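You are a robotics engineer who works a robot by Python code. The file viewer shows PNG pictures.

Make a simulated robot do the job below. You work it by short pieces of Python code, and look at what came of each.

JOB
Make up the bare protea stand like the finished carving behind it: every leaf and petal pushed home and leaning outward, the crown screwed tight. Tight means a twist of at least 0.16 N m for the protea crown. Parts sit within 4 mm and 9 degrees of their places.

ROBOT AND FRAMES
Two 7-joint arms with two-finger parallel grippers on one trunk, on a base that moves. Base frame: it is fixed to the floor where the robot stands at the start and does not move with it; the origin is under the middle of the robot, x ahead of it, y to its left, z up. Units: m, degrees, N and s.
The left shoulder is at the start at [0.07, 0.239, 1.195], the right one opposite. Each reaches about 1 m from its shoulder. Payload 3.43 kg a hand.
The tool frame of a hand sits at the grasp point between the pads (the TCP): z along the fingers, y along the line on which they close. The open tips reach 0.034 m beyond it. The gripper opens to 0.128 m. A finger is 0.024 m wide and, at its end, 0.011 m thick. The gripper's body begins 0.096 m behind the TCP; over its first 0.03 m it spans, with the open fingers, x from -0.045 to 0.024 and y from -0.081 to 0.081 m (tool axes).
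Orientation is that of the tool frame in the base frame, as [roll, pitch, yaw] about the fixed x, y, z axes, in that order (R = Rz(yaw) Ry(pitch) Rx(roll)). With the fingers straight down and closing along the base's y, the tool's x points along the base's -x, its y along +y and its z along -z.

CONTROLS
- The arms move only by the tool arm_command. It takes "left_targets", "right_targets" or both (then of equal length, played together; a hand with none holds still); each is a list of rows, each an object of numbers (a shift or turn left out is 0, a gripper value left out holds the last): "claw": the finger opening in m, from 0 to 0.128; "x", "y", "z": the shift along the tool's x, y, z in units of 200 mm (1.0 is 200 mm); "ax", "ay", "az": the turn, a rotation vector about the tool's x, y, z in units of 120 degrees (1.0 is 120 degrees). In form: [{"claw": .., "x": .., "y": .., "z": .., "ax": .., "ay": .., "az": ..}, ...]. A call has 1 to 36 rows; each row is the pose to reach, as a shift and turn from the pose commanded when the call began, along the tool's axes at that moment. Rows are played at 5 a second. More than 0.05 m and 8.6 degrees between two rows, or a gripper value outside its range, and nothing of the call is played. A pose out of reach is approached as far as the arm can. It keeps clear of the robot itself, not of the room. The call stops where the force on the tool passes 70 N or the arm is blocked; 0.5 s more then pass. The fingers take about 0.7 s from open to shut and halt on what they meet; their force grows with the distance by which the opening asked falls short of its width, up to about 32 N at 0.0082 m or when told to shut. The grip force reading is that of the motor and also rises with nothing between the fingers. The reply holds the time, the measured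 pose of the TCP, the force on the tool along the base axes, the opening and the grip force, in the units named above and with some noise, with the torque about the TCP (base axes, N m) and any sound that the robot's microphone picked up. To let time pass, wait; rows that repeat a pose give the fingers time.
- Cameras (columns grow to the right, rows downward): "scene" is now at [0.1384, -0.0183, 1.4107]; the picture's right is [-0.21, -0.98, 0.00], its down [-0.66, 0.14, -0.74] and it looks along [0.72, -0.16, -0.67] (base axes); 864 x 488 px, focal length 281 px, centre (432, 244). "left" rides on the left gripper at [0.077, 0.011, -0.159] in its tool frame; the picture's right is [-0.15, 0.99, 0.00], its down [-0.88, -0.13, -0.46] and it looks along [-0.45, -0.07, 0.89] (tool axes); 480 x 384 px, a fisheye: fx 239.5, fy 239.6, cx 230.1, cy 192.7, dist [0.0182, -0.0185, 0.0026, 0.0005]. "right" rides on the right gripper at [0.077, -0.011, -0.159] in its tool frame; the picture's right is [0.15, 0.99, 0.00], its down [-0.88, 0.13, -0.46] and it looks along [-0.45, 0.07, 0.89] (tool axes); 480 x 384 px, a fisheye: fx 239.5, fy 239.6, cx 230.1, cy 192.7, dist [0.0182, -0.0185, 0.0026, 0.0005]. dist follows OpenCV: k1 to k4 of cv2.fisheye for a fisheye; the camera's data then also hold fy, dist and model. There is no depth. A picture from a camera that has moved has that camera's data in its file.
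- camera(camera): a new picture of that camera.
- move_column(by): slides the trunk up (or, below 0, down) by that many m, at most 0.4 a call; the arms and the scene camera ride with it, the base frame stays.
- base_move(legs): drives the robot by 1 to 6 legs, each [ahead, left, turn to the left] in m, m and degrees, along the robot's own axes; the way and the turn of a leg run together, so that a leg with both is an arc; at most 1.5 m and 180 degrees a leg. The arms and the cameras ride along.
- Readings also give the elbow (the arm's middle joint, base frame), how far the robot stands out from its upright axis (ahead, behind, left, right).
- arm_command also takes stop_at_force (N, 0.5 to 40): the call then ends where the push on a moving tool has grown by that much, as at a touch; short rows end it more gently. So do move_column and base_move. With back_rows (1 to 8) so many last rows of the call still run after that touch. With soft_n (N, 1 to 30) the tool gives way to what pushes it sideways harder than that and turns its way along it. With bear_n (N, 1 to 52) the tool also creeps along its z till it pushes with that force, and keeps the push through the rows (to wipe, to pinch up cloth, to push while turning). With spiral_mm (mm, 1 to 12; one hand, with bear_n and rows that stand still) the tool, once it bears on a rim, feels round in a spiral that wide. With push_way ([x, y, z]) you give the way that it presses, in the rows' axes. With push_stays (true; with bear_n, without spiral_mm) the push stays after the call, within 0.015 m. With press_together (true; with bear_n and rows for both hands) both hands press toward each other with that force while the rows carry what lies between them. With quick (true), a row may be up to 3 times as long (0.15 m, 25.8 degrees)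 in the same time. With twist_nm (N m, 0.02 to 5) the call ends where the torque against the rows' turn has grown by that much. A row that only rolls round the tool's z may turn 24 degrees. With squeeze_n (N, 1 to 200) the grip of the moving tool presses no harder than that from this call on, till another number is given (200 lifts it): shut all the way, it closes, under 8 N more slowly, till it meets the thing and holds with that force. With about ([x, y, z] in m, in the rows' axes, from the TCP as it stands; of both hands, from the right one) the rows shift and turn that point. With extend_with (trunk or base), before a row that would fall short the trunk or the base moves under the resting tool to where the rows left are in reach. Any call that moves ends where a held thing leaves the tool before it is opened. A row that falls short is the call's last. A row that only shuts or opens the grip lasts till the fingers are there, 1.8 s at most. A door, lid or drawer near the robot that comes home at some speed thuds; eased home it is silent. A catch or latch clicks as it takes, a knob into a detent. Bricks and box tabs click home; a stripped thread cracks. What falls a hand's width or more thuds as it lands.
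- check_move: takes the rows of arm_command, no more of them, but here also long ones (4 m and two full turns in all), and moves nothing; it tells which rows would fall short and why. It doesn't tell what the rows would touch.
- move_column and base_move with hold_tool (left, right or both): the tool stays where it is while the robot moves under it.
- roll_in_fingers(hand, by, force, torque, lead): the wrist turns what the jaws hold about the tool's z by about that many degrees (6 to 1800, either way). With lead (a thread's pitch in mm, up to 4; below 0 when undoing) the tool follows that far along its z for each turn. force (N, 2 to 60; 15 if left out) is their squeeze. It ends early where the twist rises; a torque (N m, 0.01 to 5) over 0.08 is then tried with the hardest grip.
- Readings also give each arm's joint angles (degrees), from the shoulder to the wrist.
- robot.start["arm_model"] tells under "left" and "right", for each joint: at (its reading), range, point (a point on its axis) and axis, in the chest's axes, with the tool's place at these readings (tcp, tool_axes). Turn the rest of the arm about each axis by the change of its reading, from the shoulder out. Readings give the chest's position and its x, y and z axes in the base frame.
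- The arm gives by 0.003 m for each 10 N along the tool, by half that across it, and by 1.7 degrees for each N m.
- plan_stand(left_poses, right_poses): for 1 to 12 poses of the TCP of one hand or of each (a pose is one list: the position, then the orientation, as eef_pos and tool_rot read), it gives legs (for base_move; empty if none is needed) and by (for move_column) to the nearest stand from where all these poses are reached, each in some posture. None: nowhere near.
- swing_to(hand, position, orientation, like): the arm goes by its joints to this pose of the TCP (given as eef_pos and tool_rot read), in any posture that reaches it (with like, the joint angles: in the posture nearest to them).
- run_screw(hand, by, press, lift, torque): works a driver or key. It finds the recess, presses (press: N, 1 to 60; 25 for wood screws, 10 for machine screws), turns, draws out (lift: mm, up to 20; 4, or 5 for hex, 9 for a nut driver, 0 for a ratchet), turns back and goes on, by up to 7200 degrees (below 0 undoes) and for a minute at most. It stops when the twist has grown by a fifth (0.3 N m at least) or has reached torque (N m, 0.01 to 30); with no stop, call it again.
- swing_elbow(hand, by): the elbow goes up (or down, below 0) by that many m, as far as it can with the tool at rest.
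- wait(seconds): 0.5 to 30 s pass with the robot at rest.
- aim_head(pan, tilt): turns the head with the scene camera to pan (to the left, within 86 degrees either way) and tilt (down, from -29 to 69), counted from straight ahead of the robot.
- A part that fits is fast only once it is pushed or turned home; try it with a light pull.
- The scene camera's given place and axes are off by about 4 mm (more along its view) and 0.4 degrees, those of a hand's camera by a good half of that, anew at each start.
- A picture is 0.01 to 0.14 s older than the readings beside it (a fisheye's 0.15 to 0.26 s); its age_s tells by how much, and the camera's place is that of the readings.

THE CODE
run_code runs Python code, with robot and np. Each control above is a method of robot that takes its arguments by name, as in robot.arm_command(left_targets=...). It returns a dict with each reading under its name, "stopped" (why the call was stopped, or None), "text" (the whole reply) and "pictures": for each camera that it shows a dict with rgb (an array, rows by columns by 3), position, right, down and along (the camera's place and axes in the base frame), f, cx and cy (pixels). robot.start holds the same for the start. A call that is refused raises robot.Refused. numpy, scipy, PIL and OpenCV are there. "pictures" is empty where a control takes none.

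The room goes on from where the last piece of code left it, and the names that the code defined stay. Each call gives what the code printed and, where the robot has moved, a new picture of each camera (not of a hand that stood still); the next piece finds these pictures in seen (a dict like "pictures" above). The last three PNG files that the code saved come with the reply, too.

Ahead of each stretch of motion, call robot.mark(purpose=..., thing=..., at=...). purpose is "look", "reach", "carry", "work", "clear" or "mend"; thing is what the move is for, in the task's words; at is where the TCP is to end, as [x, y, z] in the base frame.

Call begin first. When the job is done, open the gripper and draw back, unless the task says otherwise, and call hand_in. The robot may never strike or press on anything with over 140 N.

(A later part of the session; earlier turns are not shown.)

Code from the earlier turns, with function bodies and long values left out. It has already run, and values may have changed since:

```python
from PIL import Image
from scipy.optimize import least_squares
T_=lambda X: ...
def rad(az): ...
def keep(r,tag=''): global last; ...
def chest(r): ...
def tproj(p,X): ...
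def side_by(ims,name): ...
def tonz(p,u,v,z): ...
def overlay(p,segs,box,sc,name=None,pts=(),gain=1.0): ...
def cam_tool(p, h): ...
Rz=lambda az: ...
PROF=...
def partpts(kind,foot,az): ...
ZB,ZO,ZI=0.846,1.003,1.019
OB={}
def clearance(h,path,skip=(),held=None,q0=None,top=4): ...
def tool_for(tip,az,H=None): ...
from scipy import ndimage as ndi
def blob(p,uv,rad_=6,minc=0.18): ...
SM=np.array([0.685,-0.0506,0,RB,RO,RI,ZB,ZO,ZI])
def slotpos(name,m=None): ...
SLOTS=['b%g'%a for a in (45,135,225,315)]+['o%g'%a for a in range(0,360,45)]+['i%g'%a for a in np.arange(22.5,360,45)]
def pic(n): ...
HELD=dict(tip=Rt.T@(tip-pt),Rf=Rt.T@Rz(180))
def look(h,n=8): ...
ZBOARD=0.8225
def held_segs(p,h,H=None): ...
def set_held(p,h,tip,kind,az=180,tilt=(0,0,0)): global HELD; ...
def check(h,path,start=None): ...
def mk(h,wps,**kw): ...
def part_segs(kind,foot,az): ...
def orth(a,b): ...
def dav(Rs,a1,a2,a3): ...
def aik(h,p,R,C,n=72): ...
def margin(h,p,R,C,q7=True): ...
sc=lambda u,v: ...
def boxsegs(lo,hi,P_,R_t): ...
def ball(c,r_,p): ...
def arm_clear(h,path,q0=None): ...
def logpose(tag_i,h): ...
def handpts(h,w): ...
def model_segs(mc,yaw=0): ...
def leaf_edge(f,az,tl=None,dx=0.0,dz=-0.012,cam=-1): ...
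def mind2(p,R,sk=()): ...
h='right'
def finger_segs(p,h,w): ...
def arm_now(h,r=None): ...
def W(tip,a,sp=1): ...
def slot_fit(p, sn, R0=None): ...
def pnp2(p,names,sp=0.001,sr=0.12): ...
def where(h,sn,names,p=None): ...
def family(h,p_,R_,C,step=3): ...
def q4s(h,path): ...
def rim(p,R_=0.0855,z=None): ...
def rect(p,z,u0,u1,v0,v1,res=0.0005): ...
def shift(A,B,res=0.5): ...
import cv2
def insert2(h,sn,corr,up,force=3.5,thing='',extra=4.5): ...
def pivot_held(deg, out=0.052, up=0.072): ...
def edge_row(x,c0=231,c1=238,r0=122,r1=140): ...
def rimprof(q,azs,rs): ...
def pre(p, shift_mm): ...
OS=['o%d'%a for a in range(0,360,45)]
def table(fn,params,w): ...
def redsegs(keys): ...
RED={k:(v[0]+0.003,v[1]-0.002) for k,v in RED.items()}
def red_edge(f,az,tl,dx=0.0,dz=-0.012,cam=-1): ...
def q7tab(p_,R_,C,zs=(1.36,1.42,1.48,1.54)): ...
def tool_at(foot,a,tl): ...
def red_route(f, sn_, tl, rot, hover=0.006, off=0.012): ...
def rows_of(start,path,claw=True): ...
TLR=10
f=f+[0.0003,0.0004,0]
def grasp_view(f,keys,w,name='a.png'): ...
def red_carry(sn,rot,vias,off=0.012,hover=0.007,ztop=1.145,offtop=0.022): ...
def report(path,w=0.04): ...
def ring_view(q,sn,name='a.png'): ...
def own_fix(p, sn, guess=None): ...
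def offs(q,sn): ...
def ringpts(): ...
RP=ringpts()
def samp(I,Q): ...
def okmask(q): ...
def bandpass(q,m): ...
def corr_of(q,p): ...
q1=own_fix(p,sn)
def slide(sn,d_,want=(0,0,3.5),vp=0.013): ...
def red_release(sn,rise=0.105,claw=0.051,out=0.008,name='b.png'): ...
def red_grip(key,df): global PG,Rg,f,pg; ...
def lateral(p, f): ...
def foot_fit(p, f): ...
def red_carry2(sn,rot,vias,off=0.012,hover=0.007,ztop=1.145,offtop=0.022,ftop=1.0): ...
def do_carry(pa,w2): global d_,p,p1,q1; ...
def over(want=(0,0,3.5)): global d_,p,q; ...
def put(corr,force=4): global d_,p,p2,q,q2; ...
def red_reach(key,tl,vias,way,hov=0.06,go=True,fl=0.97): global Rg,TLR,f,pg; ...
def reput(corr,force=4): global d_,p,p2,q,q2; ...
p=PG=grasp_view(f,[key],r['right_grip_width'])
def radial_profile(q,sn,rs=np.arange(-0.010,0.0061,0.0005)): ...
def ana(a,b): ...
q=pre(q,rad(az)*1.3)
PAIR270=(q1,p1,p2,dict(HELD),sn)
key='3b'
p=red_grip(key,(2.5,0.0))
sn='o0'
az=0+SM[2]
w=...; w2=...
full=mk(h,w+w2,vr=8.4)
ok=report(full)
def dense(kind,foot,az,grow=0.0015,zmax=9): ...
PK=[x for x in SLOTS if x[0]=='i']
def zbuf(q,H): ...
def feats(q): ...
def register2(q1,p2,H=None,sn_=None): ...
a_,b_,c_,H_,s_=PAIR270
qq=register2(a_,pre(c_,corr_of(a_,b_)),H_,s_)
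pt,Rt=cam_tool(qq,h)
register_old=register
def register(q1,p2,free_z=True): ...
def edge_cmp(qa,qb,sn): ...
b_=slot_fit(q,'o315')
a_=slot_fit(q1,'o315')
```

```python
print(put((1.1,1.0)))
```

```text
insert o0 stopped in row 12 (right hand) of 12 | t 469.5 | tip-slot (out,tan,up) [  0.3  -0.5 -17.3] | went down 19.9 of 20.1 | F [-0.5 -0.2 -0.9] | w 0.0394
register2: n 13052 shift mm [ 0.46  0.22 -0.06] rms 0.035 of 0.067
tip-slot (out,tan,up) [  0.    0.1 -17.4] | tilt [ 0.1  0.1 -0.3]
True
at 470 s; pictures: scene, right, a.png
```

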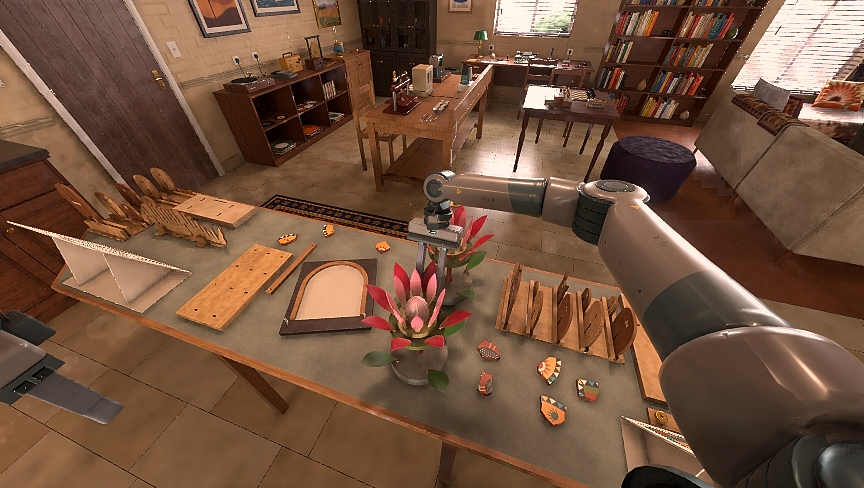

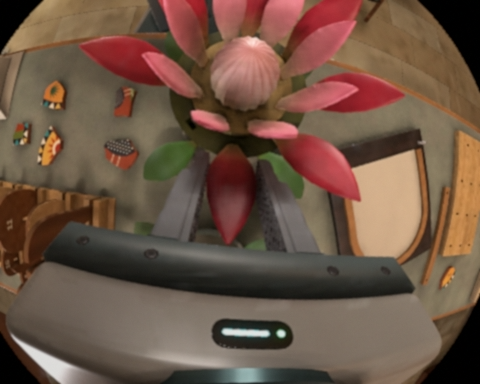

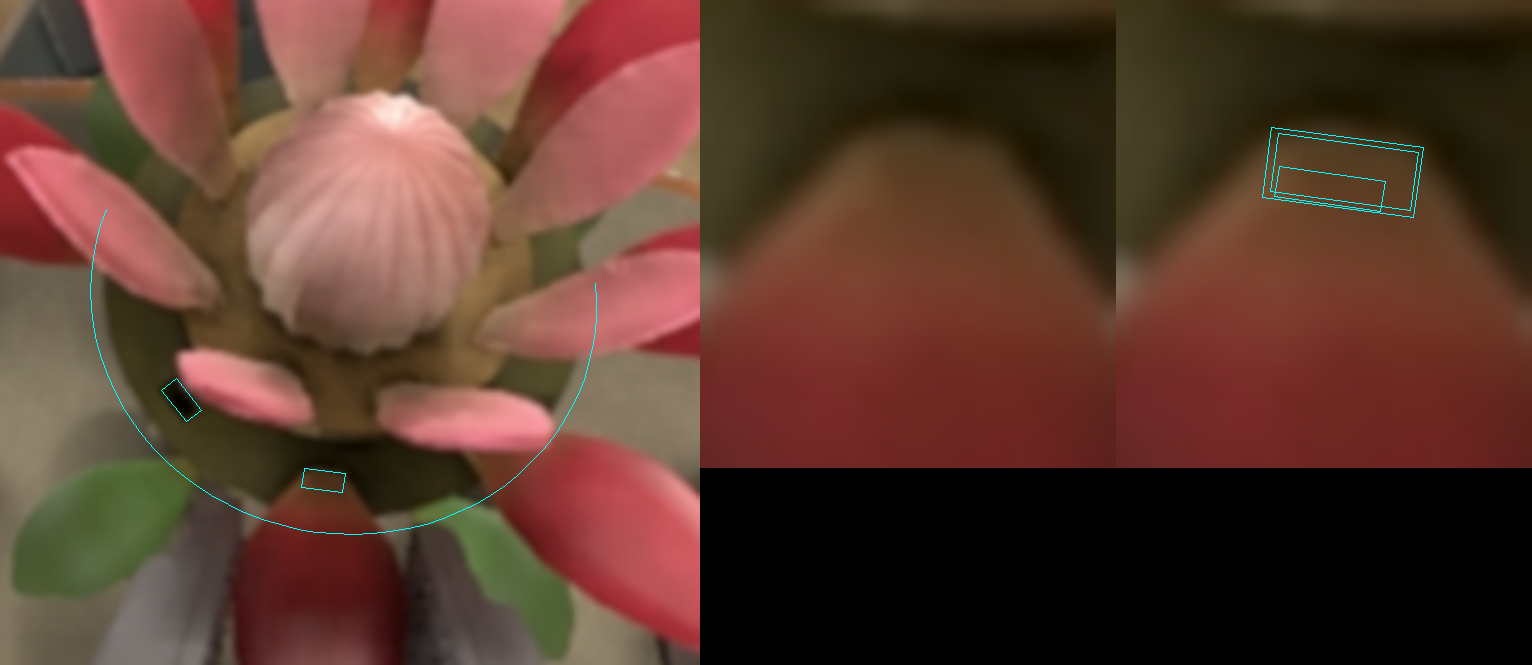

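```python
red_release(sn,rise=0.10,out=0.012)
key='3c'; RED['3c']=(RED['3c'][0]+0.0015,RED['3c'][1]+0.001); OB['r3c']=partpts('red',np.r_[RED[key],ZBOARD+0.002],180)
p=red_reach(key,32,[([0.815,-0.22,1.20],0.2),([0.875,-0.43,1.175],0.47),([0.97,-0.66,1.115],0.76)],-1)
```

```text
every row is in reach | o0-finger 5@3 | o45-finger 8@1 | i337.5-finger 18@5
release o0 | stopped: None | t 471.7 | p [ 0.7937 -0.0533  1.1702] err mm [0.9 0.1 0.8] deg 0.2 | F [ 0.5  0.6 -0.5] | w 0.0506 0.0 | q [86.8, 28.0, -87.8, 79.2, -72.3, 92.6, -97.3] 
register: n 1452 shift mm [-0.04 -0.68  0.  ] rms 0.083 of 0.102
25 every row is in reach
r3c-finger 27@23 | table-finger 104@23 | table-body 197@23 | table-wrist 250@23 | table-cam 301@23
('forearm - 9000@9 ikerr 0.000 elbow [ 0.65 -0.74  1.32]', array([ 44.2306,  75.3801, -83.8172,  40.2059, -50.141 ,  27.2515, -24.6873]))
[79, 85, 90, 94, 98, 100, 102, 103, 103, 103, 102, 101, 99, 96, 93, 90, 86, 81, 76, 70, 62, 54, 48, 42, 40]
to 3c | stopped: None | t 478.1 | p [ 1.0552 -0.8322  0.9501] err mm [-0.5 -1.2 -0.6] deg 0.1 | F [-0.1 -0.3  0.2] | w 0.0494 0.0 | q [56.6, 76.5, -104.7, 42.7, -37.7, 23.8, -28.9] 
([(204, 'r3c'), (224, 'cardR')], array([ 0.66, -0.74,  1.34]))
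R149 [226.3312 167.8908] (210, 151, 242, 183)
foot [2.3 0.7]
at 478 s; pictures: scene, right, b.png, a.png
```

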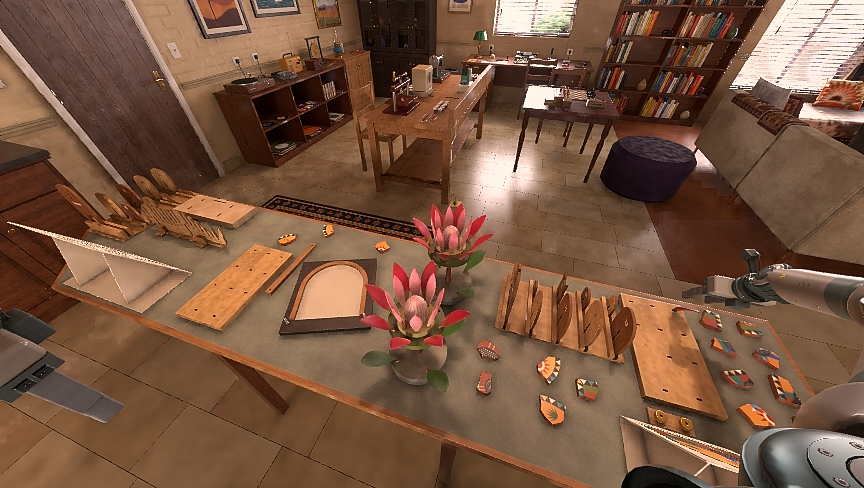

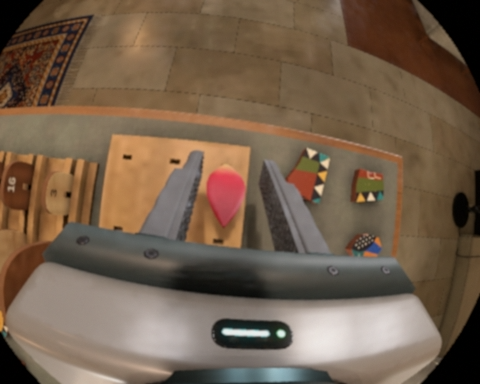

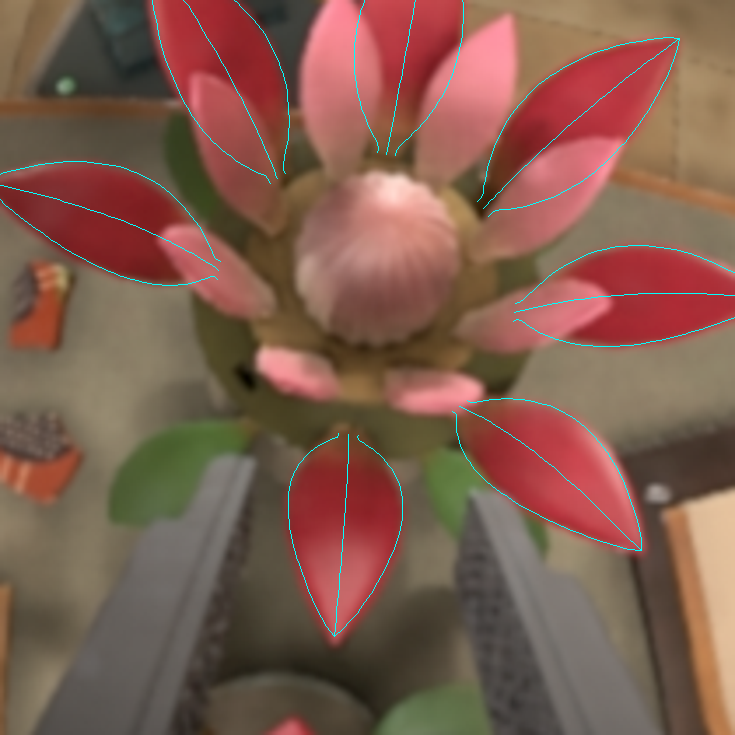

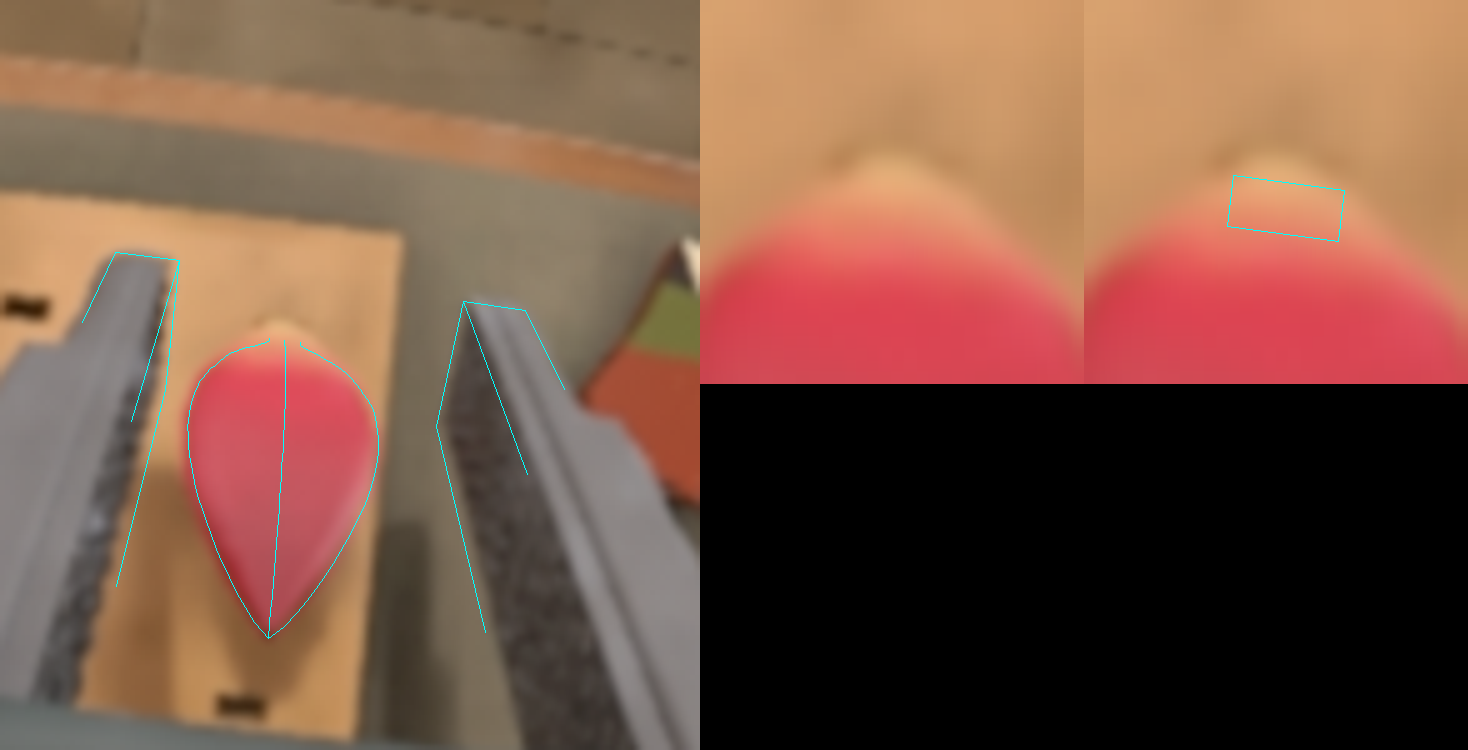

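```python
pg_,Rg_=red_edge(f+[0.0012,-0.001,0],180,TLR); t_=check(h,mk(h,[(pg_+[0,0,0.025],Rg_,0.049,0.6),(pg_,Rg_,0.049,0.4)])); print(t_,margin(h,pg_,Rg_,chest(last))[0])
if 'every row' in t_: p=red_grip(key,(1.2,-1.0))
```

```text
every row is in reach 20
down on 3c | stopped: None | t 479.6 | p [ 1.059  -0.8306  0.8925] err mm [2.1 1.4 1.8] deg 0.2 | F [-0.2 -0.2 -0.1] | w 0.0494 0.0 | q [43.5, 65.5, -93.4, 23.4, -24.8, 29.2, -43.6] 
lateral offset mm 1.4
close on 3c | stopped: None | t 480.6 | p [ 1.0586 -0.8314  0.8923] err mm [-0.4 -0.8 -0.2] deg 0.2 | F [0.9 0.9 0.6] | w 0.0396 32.1 | q [43.3, 65.5, -93.2, 23.2, -24.7, 29.4, -43.9] 
R151 [231.3734 160.0955] (215, 144, 247, 176)
foot [0.5 0.9]
at 481 s; pictures: scene, right, a.png
```

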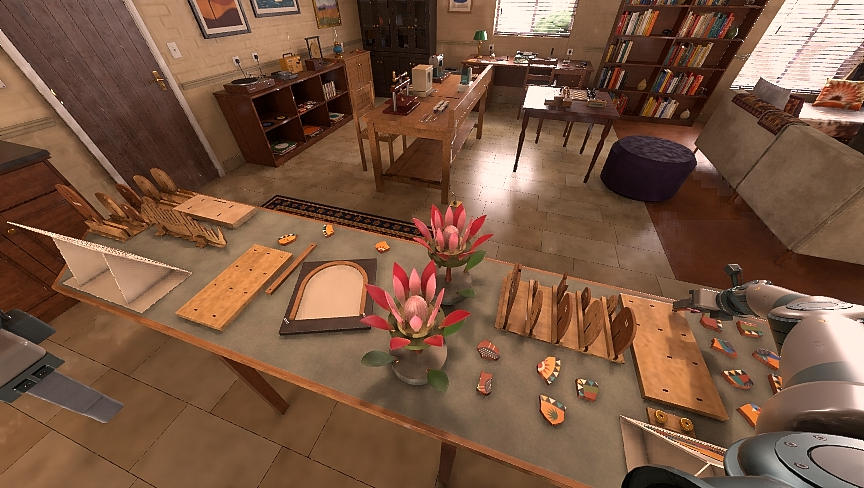

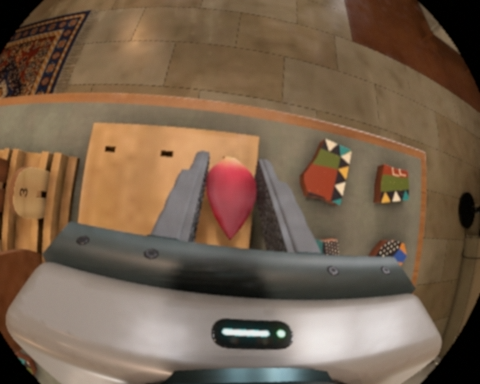

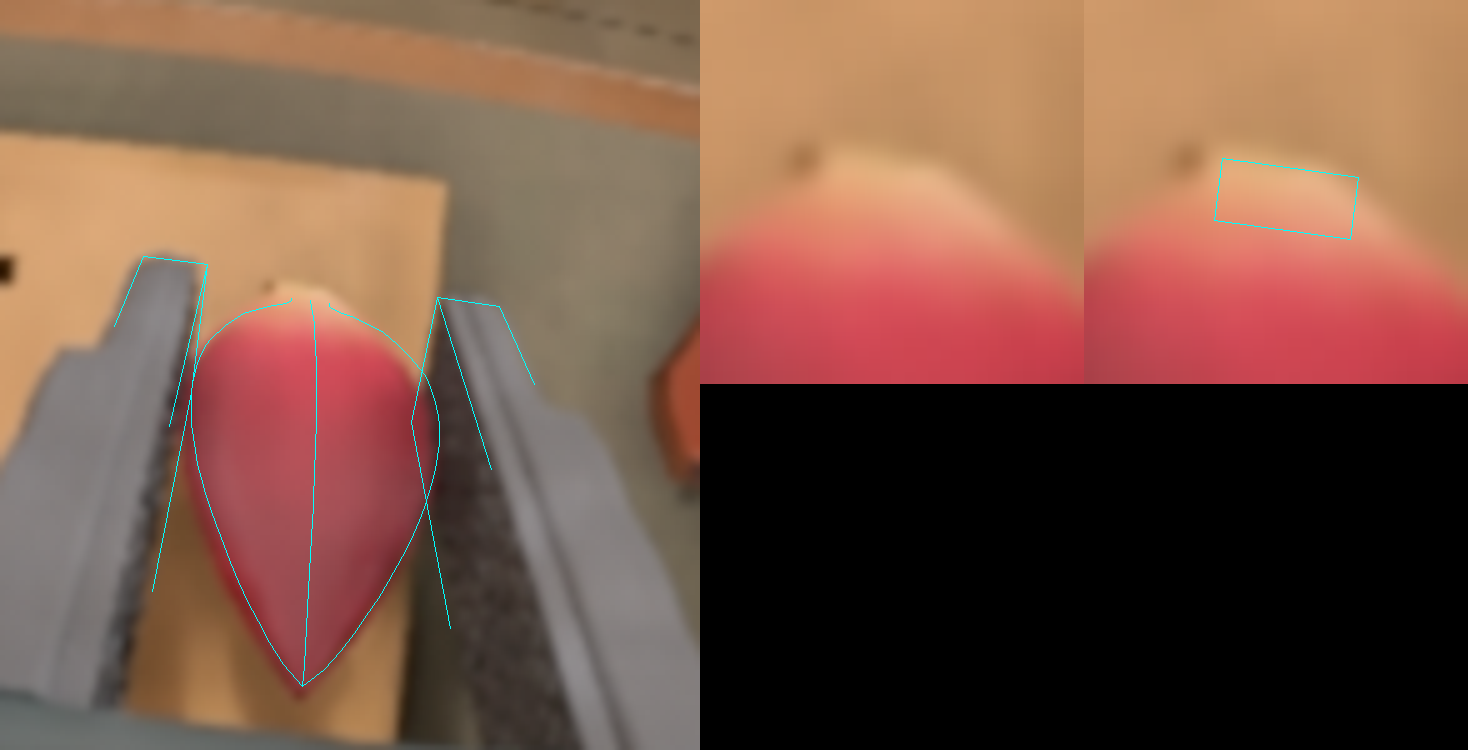

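```python
ea=tonz(p,*blob(p,np.array([110,149]),7),ZBOARD); eb=tonz(p,*blob(p,np.array([167,153.5]),7),ZBOARD); print(ea,eb,2*eb-ea,(2*eb-ea-f)*1000)
set_held(p,h,f+[0.001,0.002,-0.017],'red',tilt=(-0.7,0,0)); OB.pop('r'+key,None)
sn='o315'; az=315+SM[2]; slot=slotpos(sn)
w,w2=red_carry2(sn,135,[([-0.015,0.015,0.15],0.03),([0.97,-0.66,1.075],0.28),([0.86,-0.45,1.13],0.58),([0.785,-0.25,1.14],0.87)],ztop=1.125,off=0.017,offtop=0.025)
full=mk(h,w+w2,vr=8.4); print(len(full)); ok=report(full)
ps_,Rs_=tool_for(slot-[0,0,0.017],az); print(clearance(h,[(ps_,Rs_,0.04),(ps_,Rs_,0.051)],top=5))
```

```text
[ 1.0901 -0.6967  0.8225] [ 1.0916 -0.7631  0.8225] [ 1.0932 -0.8295  0.8225] [-0.0415  2.5302  0.    ]
in hand [-0.0156 -0.001   0.0923]
29
29 every row is in reach
stand-held 11@27 | i292.5-held 25@23 | o0-finger 25@27 | i337.5-held 25@23 | o270-finger 25@27 | i292.5-finger 27@24 | i337.5-finger 28@24
('forearm - 9000@9 ikerr 0.000 elbow [ 0.77 -0.55  1.31]', array([ 69.853 ,  48.5651, -79.3155, 100.4784, -77.1123,  69.4423, -58.988 ]))
[21, 30, 39, 49, 57, 65, 73, 80, 86, 92, 96, 100, 104, 107, 110, 111, 112, 112, 112, 110, 109, 107, 104, 102, 102, 101, 101, 100, 100]
o0-finger 8@2 | o270-finger 9@2 | i292.5-finger 22@1 | i337.5-finger 22@1 | stand-finger 38@1
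at 481 s; pictures: scene
```

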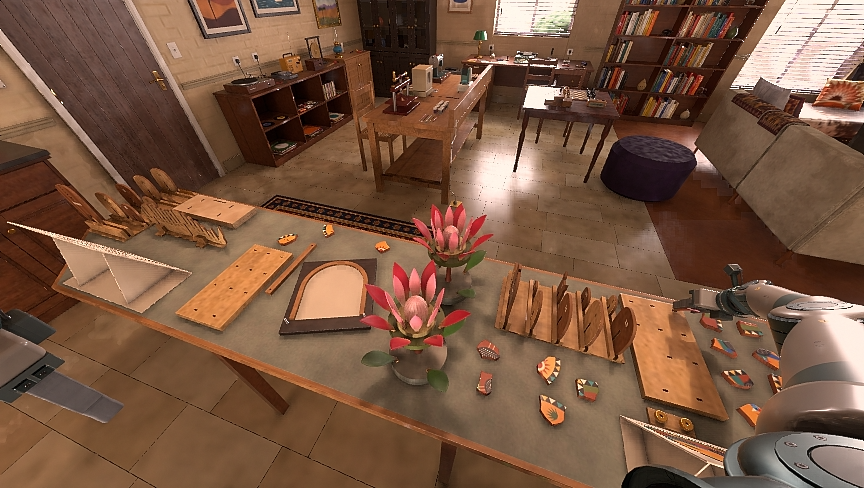

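```python
set_held(p,h,f+[0.0006,0.0022,-0.017],'red',tilt=(-0.7,0,0))
w,w2=red_carry2(sn,135,[([-0.015,0.015,0.15],0.03),([0.97,-0.66,1.075],0.28),([0.86,-0.45,1.13],0.58),([0.785,-0.25,1.14],0.87)],ztop=1.125,off=0.016,offtop=0.025)
full=mk(h,w+w2,vr=8.4)
if report(full): do_carry(full,None)
```

```text
in hand [-0.0159 -0.0012  0.0921]
29 every row is in reach
stand-held 10@27 | i292.5-held 24@23 | o0-finger 25@27 | i337.5-held 25@23 | o270-finger 25@27 | i292.5-finger 26@24 | i337.5-finger 26@24
('forearm - 9000@9 ikerr 0.000 elbow [ 0.77 -0.55  1.31]', array([ 69.872 ,  48.446 , -79.3508, 100.5429, -77.1914,  69.383 , -58.801 ]))
[21, 30, 39, 49, 57, 65, 73, 80, 86, 92, 96, 100, 104, 107, 110, 111, 112, 112, 112, 110, 109, 107, 104, 102, 102, 101, 101, 100, 100]
carry 3c | stopped: None | t 488.0 | p [ 0.7615 -0.132   1.0931] err mm [-2.3  1.1 -0.9] deg 0.4 | F [-0.3 -0.4  0.8] | w 0.0396 32.1 | q [78.6, 49.7, -92.0, 102.0, -72.3, 61.9, -60.3] 
([(169, 'model'), (197, 'i292.5')], array([ 0.77, -0.55,  1.35]))
R152 reading off by [ 0.5 -0.6  0. ]
tip-slot (out,tan,up) [13.8 -0.8  6.4] | tilt [ 0.2  0.1 -0.2]
at 488 s; pictures: scene, right, a.png
```

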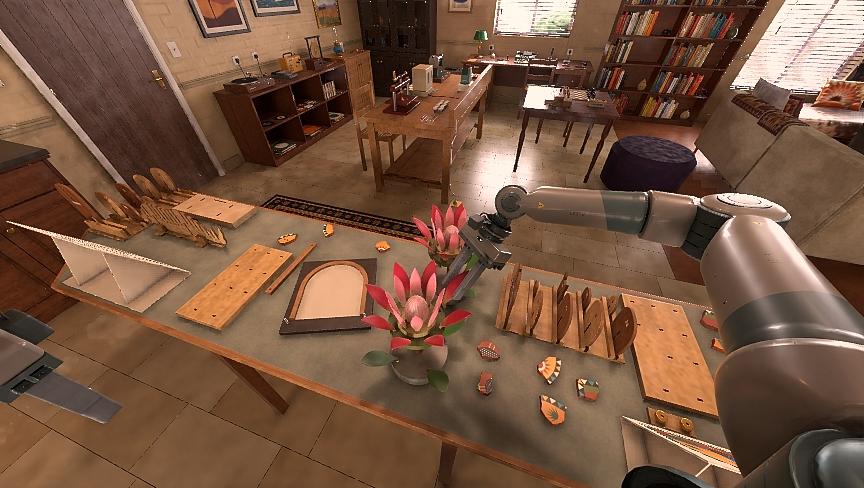

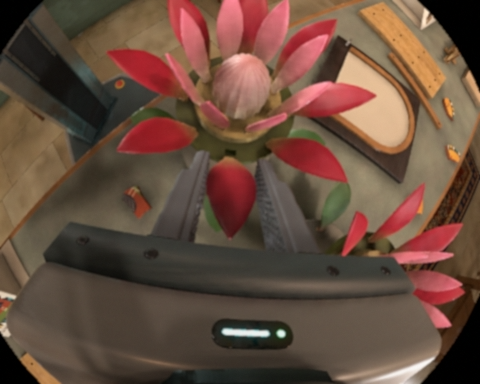

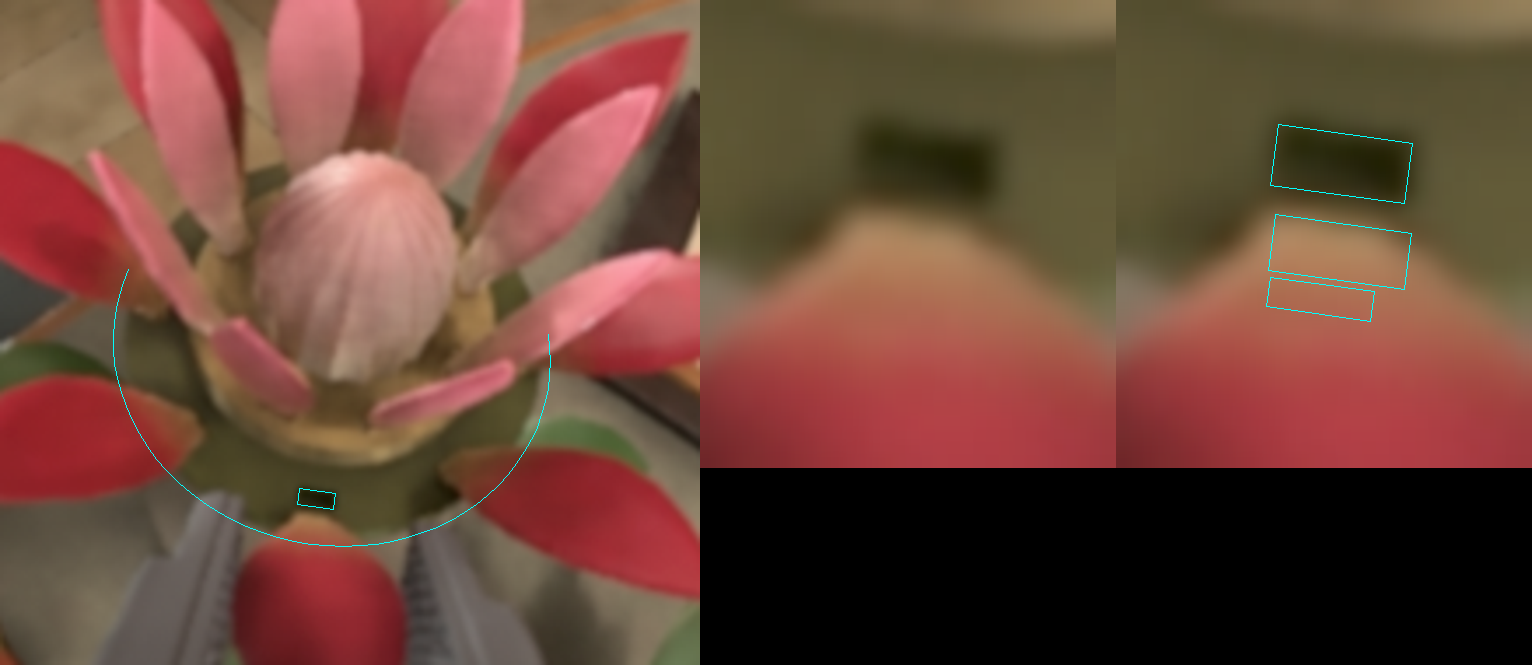

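```python
bx=(215,144,247,176)
side_by([overlay(PG,held_segs(PG,h)[:2],bx,14,gain=1.0),overlay(p,held_segs(p,h)[:2],bx,14,gain=1.2),overlay(PG,[],(195,150,270,250),4.5),overlay(p,[],(195,150,270,250),4.5)],'a.png')
for x in (PG,p):
    g=x['rgb'].astype(float)+1; red=(g[...,0]-g[...,1])/g[...,0]
    print([round(float((np.arange(205,260)*np.clip(red[r_,205:260]-0.4,0,0.1)).sum()/np.clip(red[r_,205:260]-0.4,0,0.1).sum()),1) for r_ in (167,170,174,180,200,220,230)], np.round(red[158:170,229:234].mean(1),2))
```

```text
[228.3, 229.0, 229.3, 230.6, 231.5, 230.6, 230.0] [0.22 0.25 0.28 0.31 0.35 0.39 0.43 0.48 0.52 0.56 0.6  0.62]
[228.1, 228.7, 229.3, 230.6, 232.1, 232.1, 231.1] [0.27 0.3  0.34 0.38 0.42 0.46 0.5  0.54 0.58 0.62 0.66 0.69]
at 488 s; pictures: a.png
```

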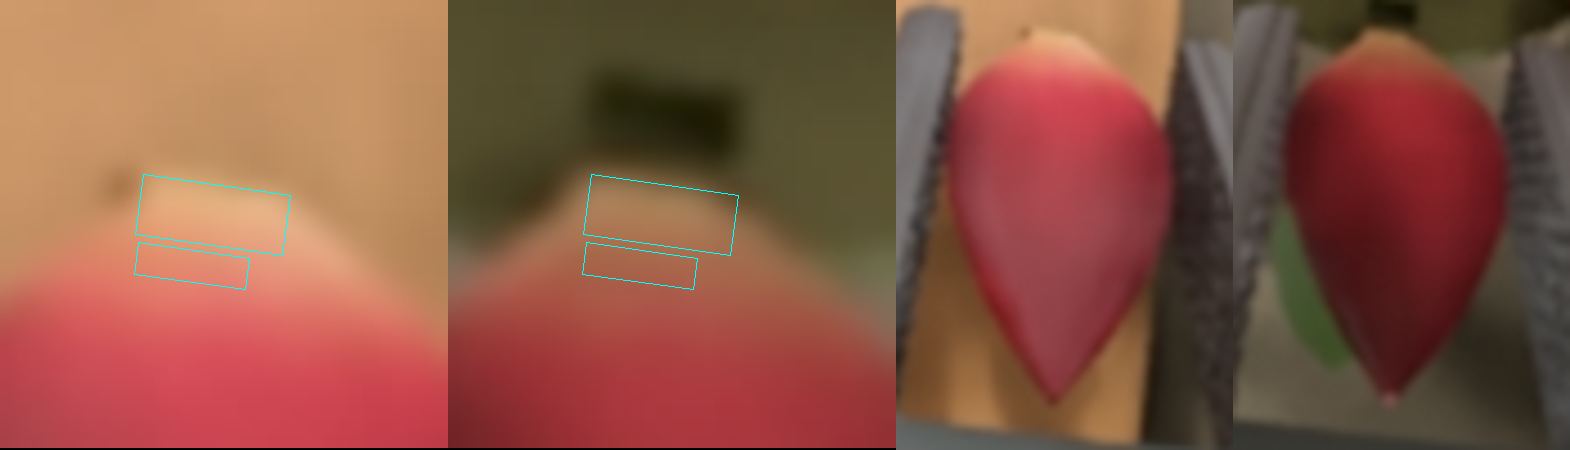

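```python
HELD['tip']=HELD['tip']+HELD['Rf']@np.array([-0.0004,-0.0009,0]); d_=offs(q1,sn)
over((0.0,0.0,3.5))
ims=[]
for z in (ZO,ZI):
    for x in (q1,q):
        uu,vv=np.meshgrid(np.arange(-0.03,0.10,0.0003),np.arange(-0.075,0.075,0.0003),indexing='ij'); X=np.r_[SM[:2],z]+uu.reshape(-1,1)*rad(az)+vv.reshape(-1,1)*rad(az+90)
        Q=tproj(x,X).reshape(uu.shape+(2,)).astype(np.float32); ims.append(cv2.remap(x['rgb'],Q[...,0],Q[...,1],cv2.INTER_CUBIC))
def ana(a,b): return Image.fromarray(np.clip(np.stack([a[...,0],b[...,0],b[...,0]],-1)*1.4,0,255).astype(np.uint8)).resize((850,736),Image.BICUBIC)
side_by([ana(ims[0],ims[1]),ana(ims[2],ims[3])],'b.png')
```

```text
tip-slot (out,tan,up) [13.4 -1.7  6.4] | tilt [ 0.2  0.1 -0.2]
over o315 | stopped: None | t 489.3 | p [ 0.7543 -0.1232  1.09  ] err mm [ 1.  -2.  -0.2] deg 0.4 | F [1.5 0.6 0.1] | w 0.0396 31.6 | q [78.3, 48.6, -92.2, 102.5, -73.3, 61.1, -58.6] 
register2: n 10145 shift mm [-0.83  1.09 -0.16] rms 0.043 of 0.058
tip-slot (out,tan,up) [0.9 0.2 3. ] | tilt [ 0.2  0.1 -0.2]
at 489 s; pictures: scene, right, a.png, b.png
```

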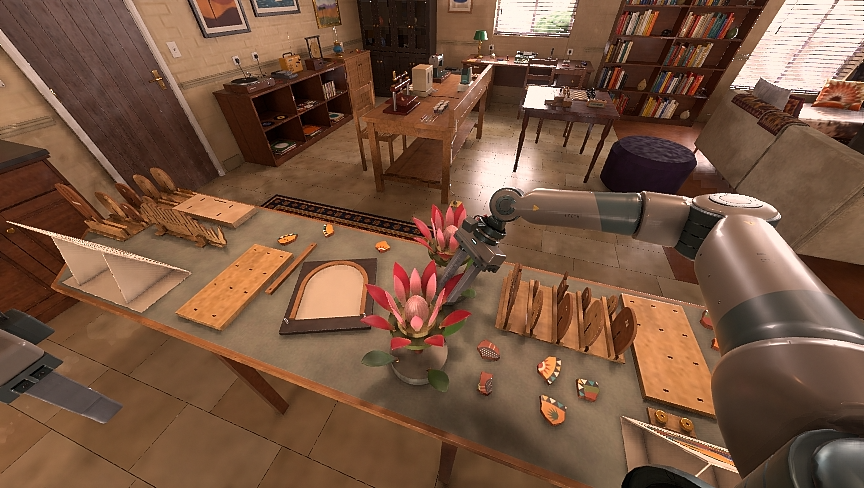

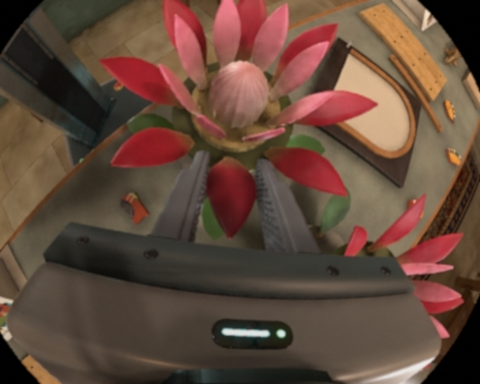

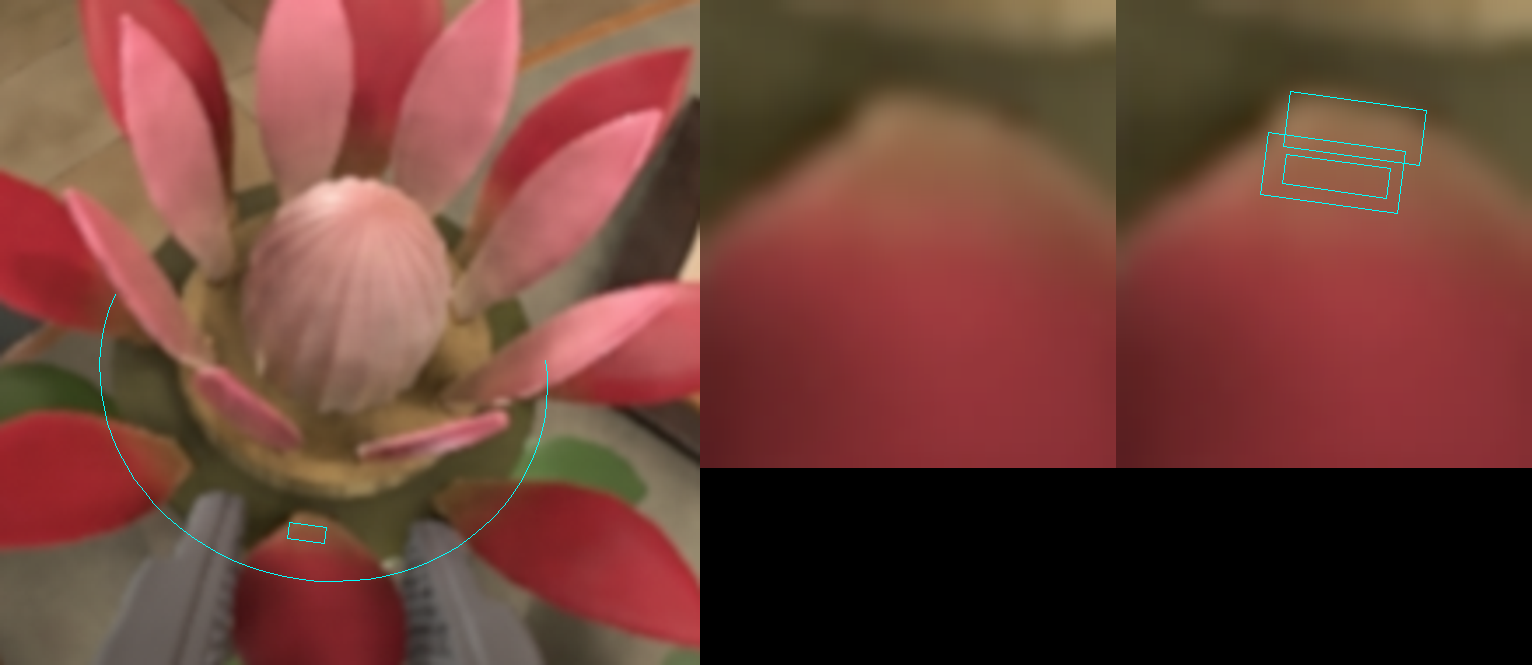

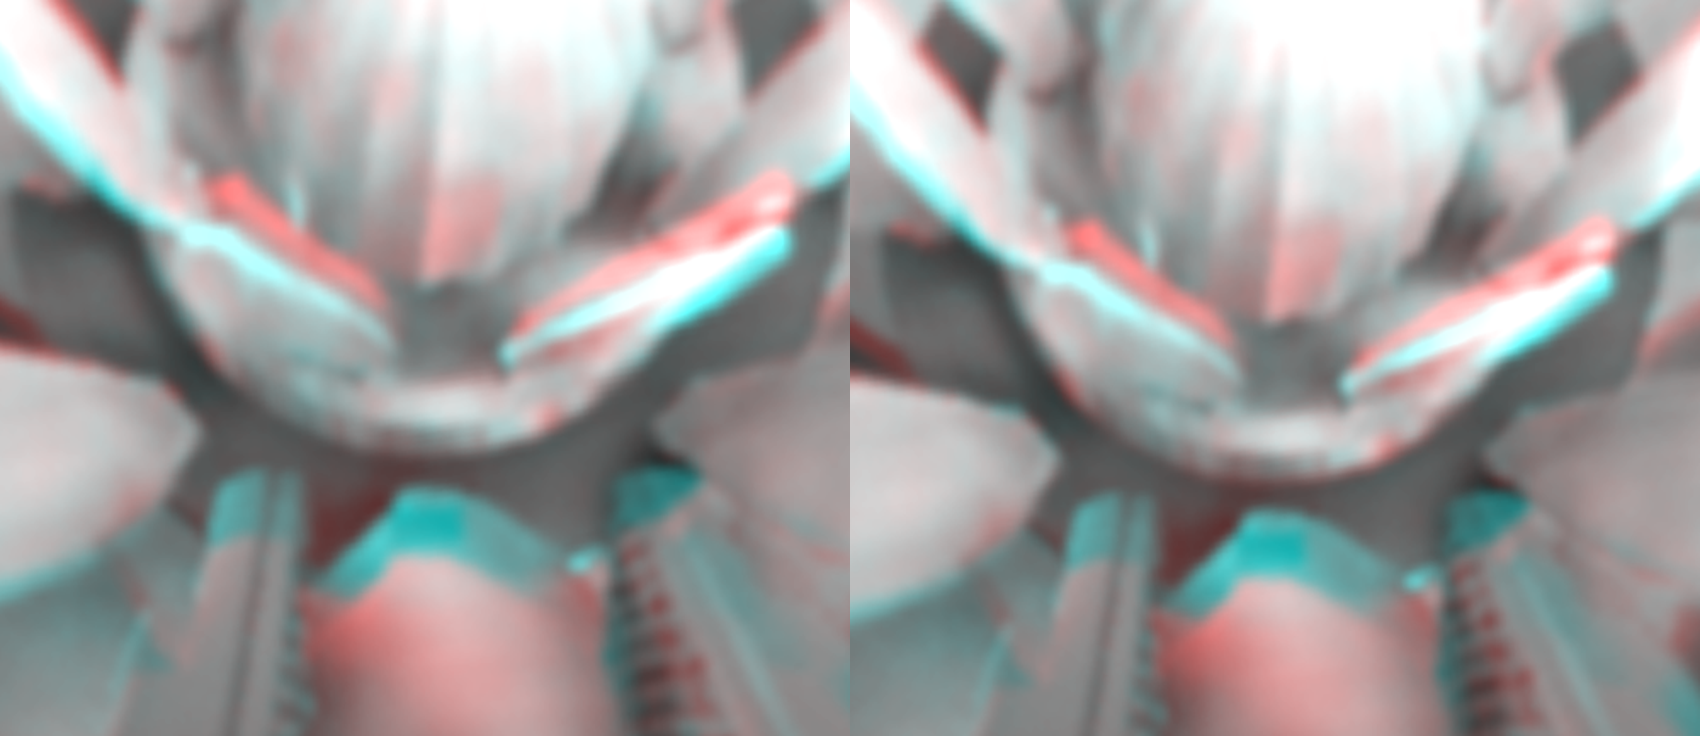

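```python
print(put((-0.6,-0.2)))
```

```text
insert o315 stopped in row 11 (right hand) of 12 | t 492.0 | tip-slot (out,tan,up) [  0.1   0.3 -16.1] | went down 19.1 of 20.0 | F [-0.   0.6 -0.9] | w 0.0396
register2: n 10449 shift mm [-0.2  -0.28 -0.01] rms 0.039 of 0.059
tip-slot (out,tan,up) [ -0.3  -0.2 -16.2] | tilt [ 0.1  0.  -0.3]
True
at 492 s; pictures: scene, right, a.png
```

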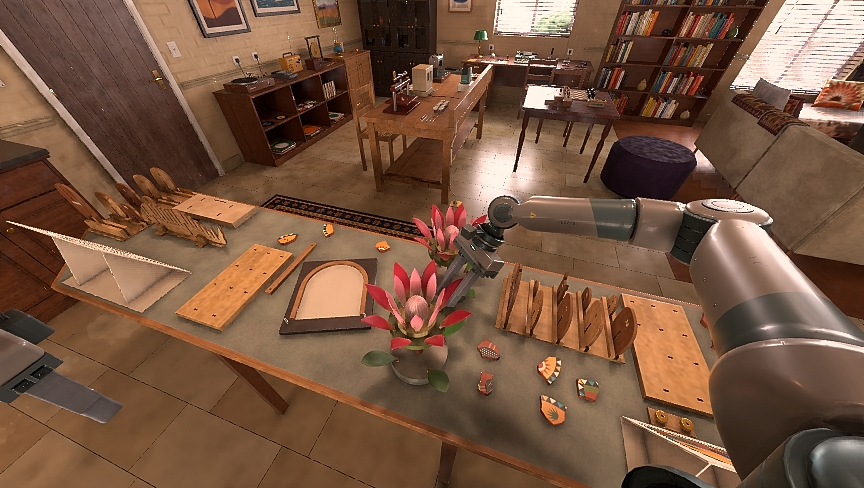

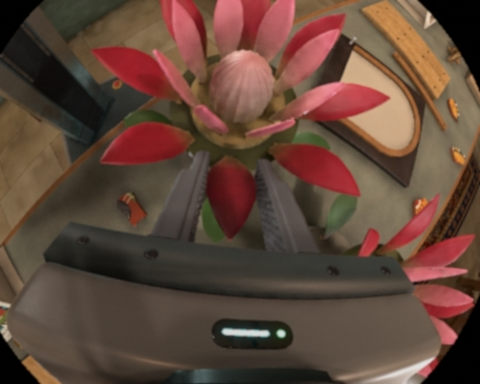

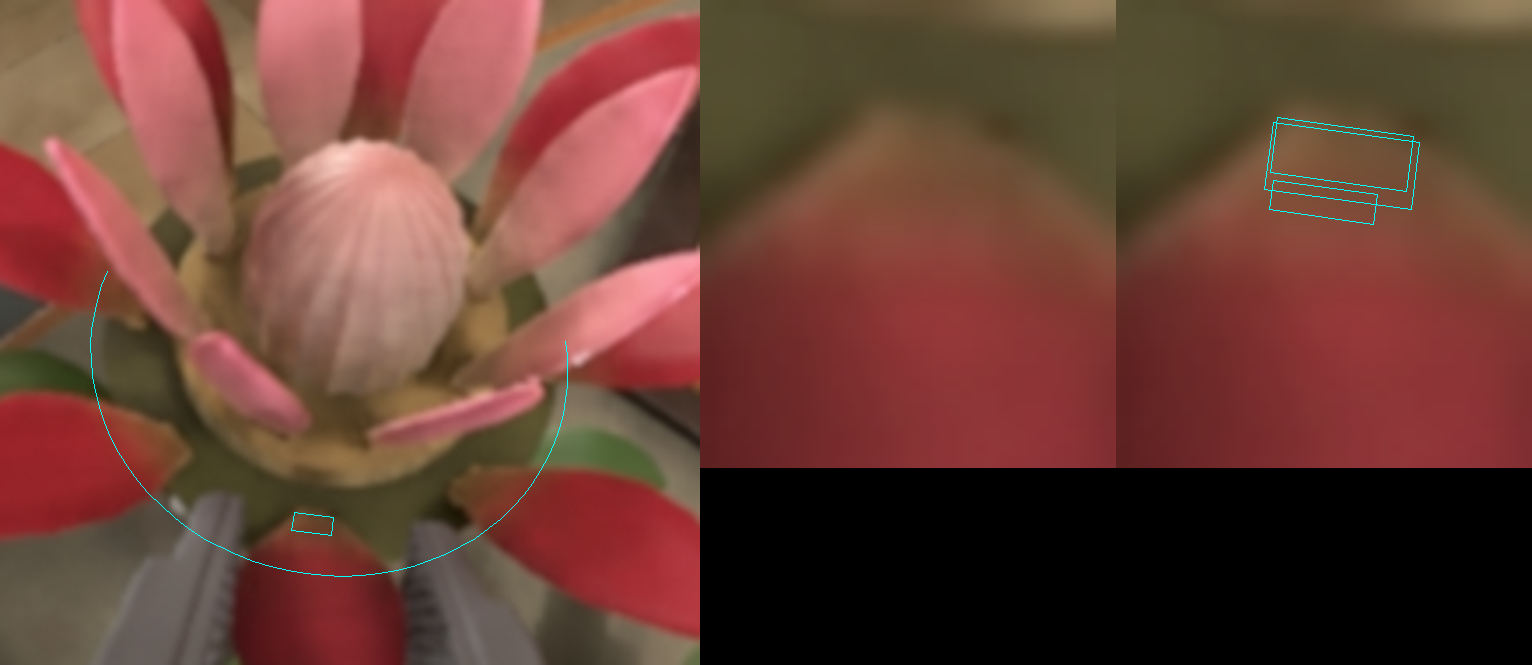

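```python
red_release(sn,rise=0.10,out=0.02,claw=0.05)
nm,pf=look(h,12); qf=register2(q,pre(pf,corr_of(q,p)),dict(HELD,pts=HELD['pts']*0+HELD['tip']),sn)
def all_segs():
    o=[]
    for x in SLOTS:
        kind={'b':'leaf','o':'red','i':'pink'}[x[0]]; o+=part_segs(kind,slotpos(x)+[0,0,0.002],float(x[1:])+SM[2])[1:]
    return o
side_by([overlay(qf,[],(120,30,350,240),3.6,gain=1.15),overlay(qf,all_segs(),(120,30,350,240),3.6,gain=1.15)],'a.png')
```

```text
every row is in reach | o315-finger 4@3 | o0-finger 8@1 | o270-finger 10@1
release o315 | stopped: None | t 494.2 | p [ 0.7669 -0.1361  1.1711] err mm [-0.6 -0.4  0.2] deg 0.4 | F [0.1 0.  0.6] | w 0.0505 0.1 | q [84.1, 51.0, -87.6, 103.8, -68.5, 69.0, -56.8] 
register: n 1009 shift mm [0. 1. 0.] rms 0.060 of 0.067
register2: n 10112 shift mm [0.02 0.26 0.01] rms 0.050 of 0.057
at 494 s; pictures: scene, right, b.png, a.png
```

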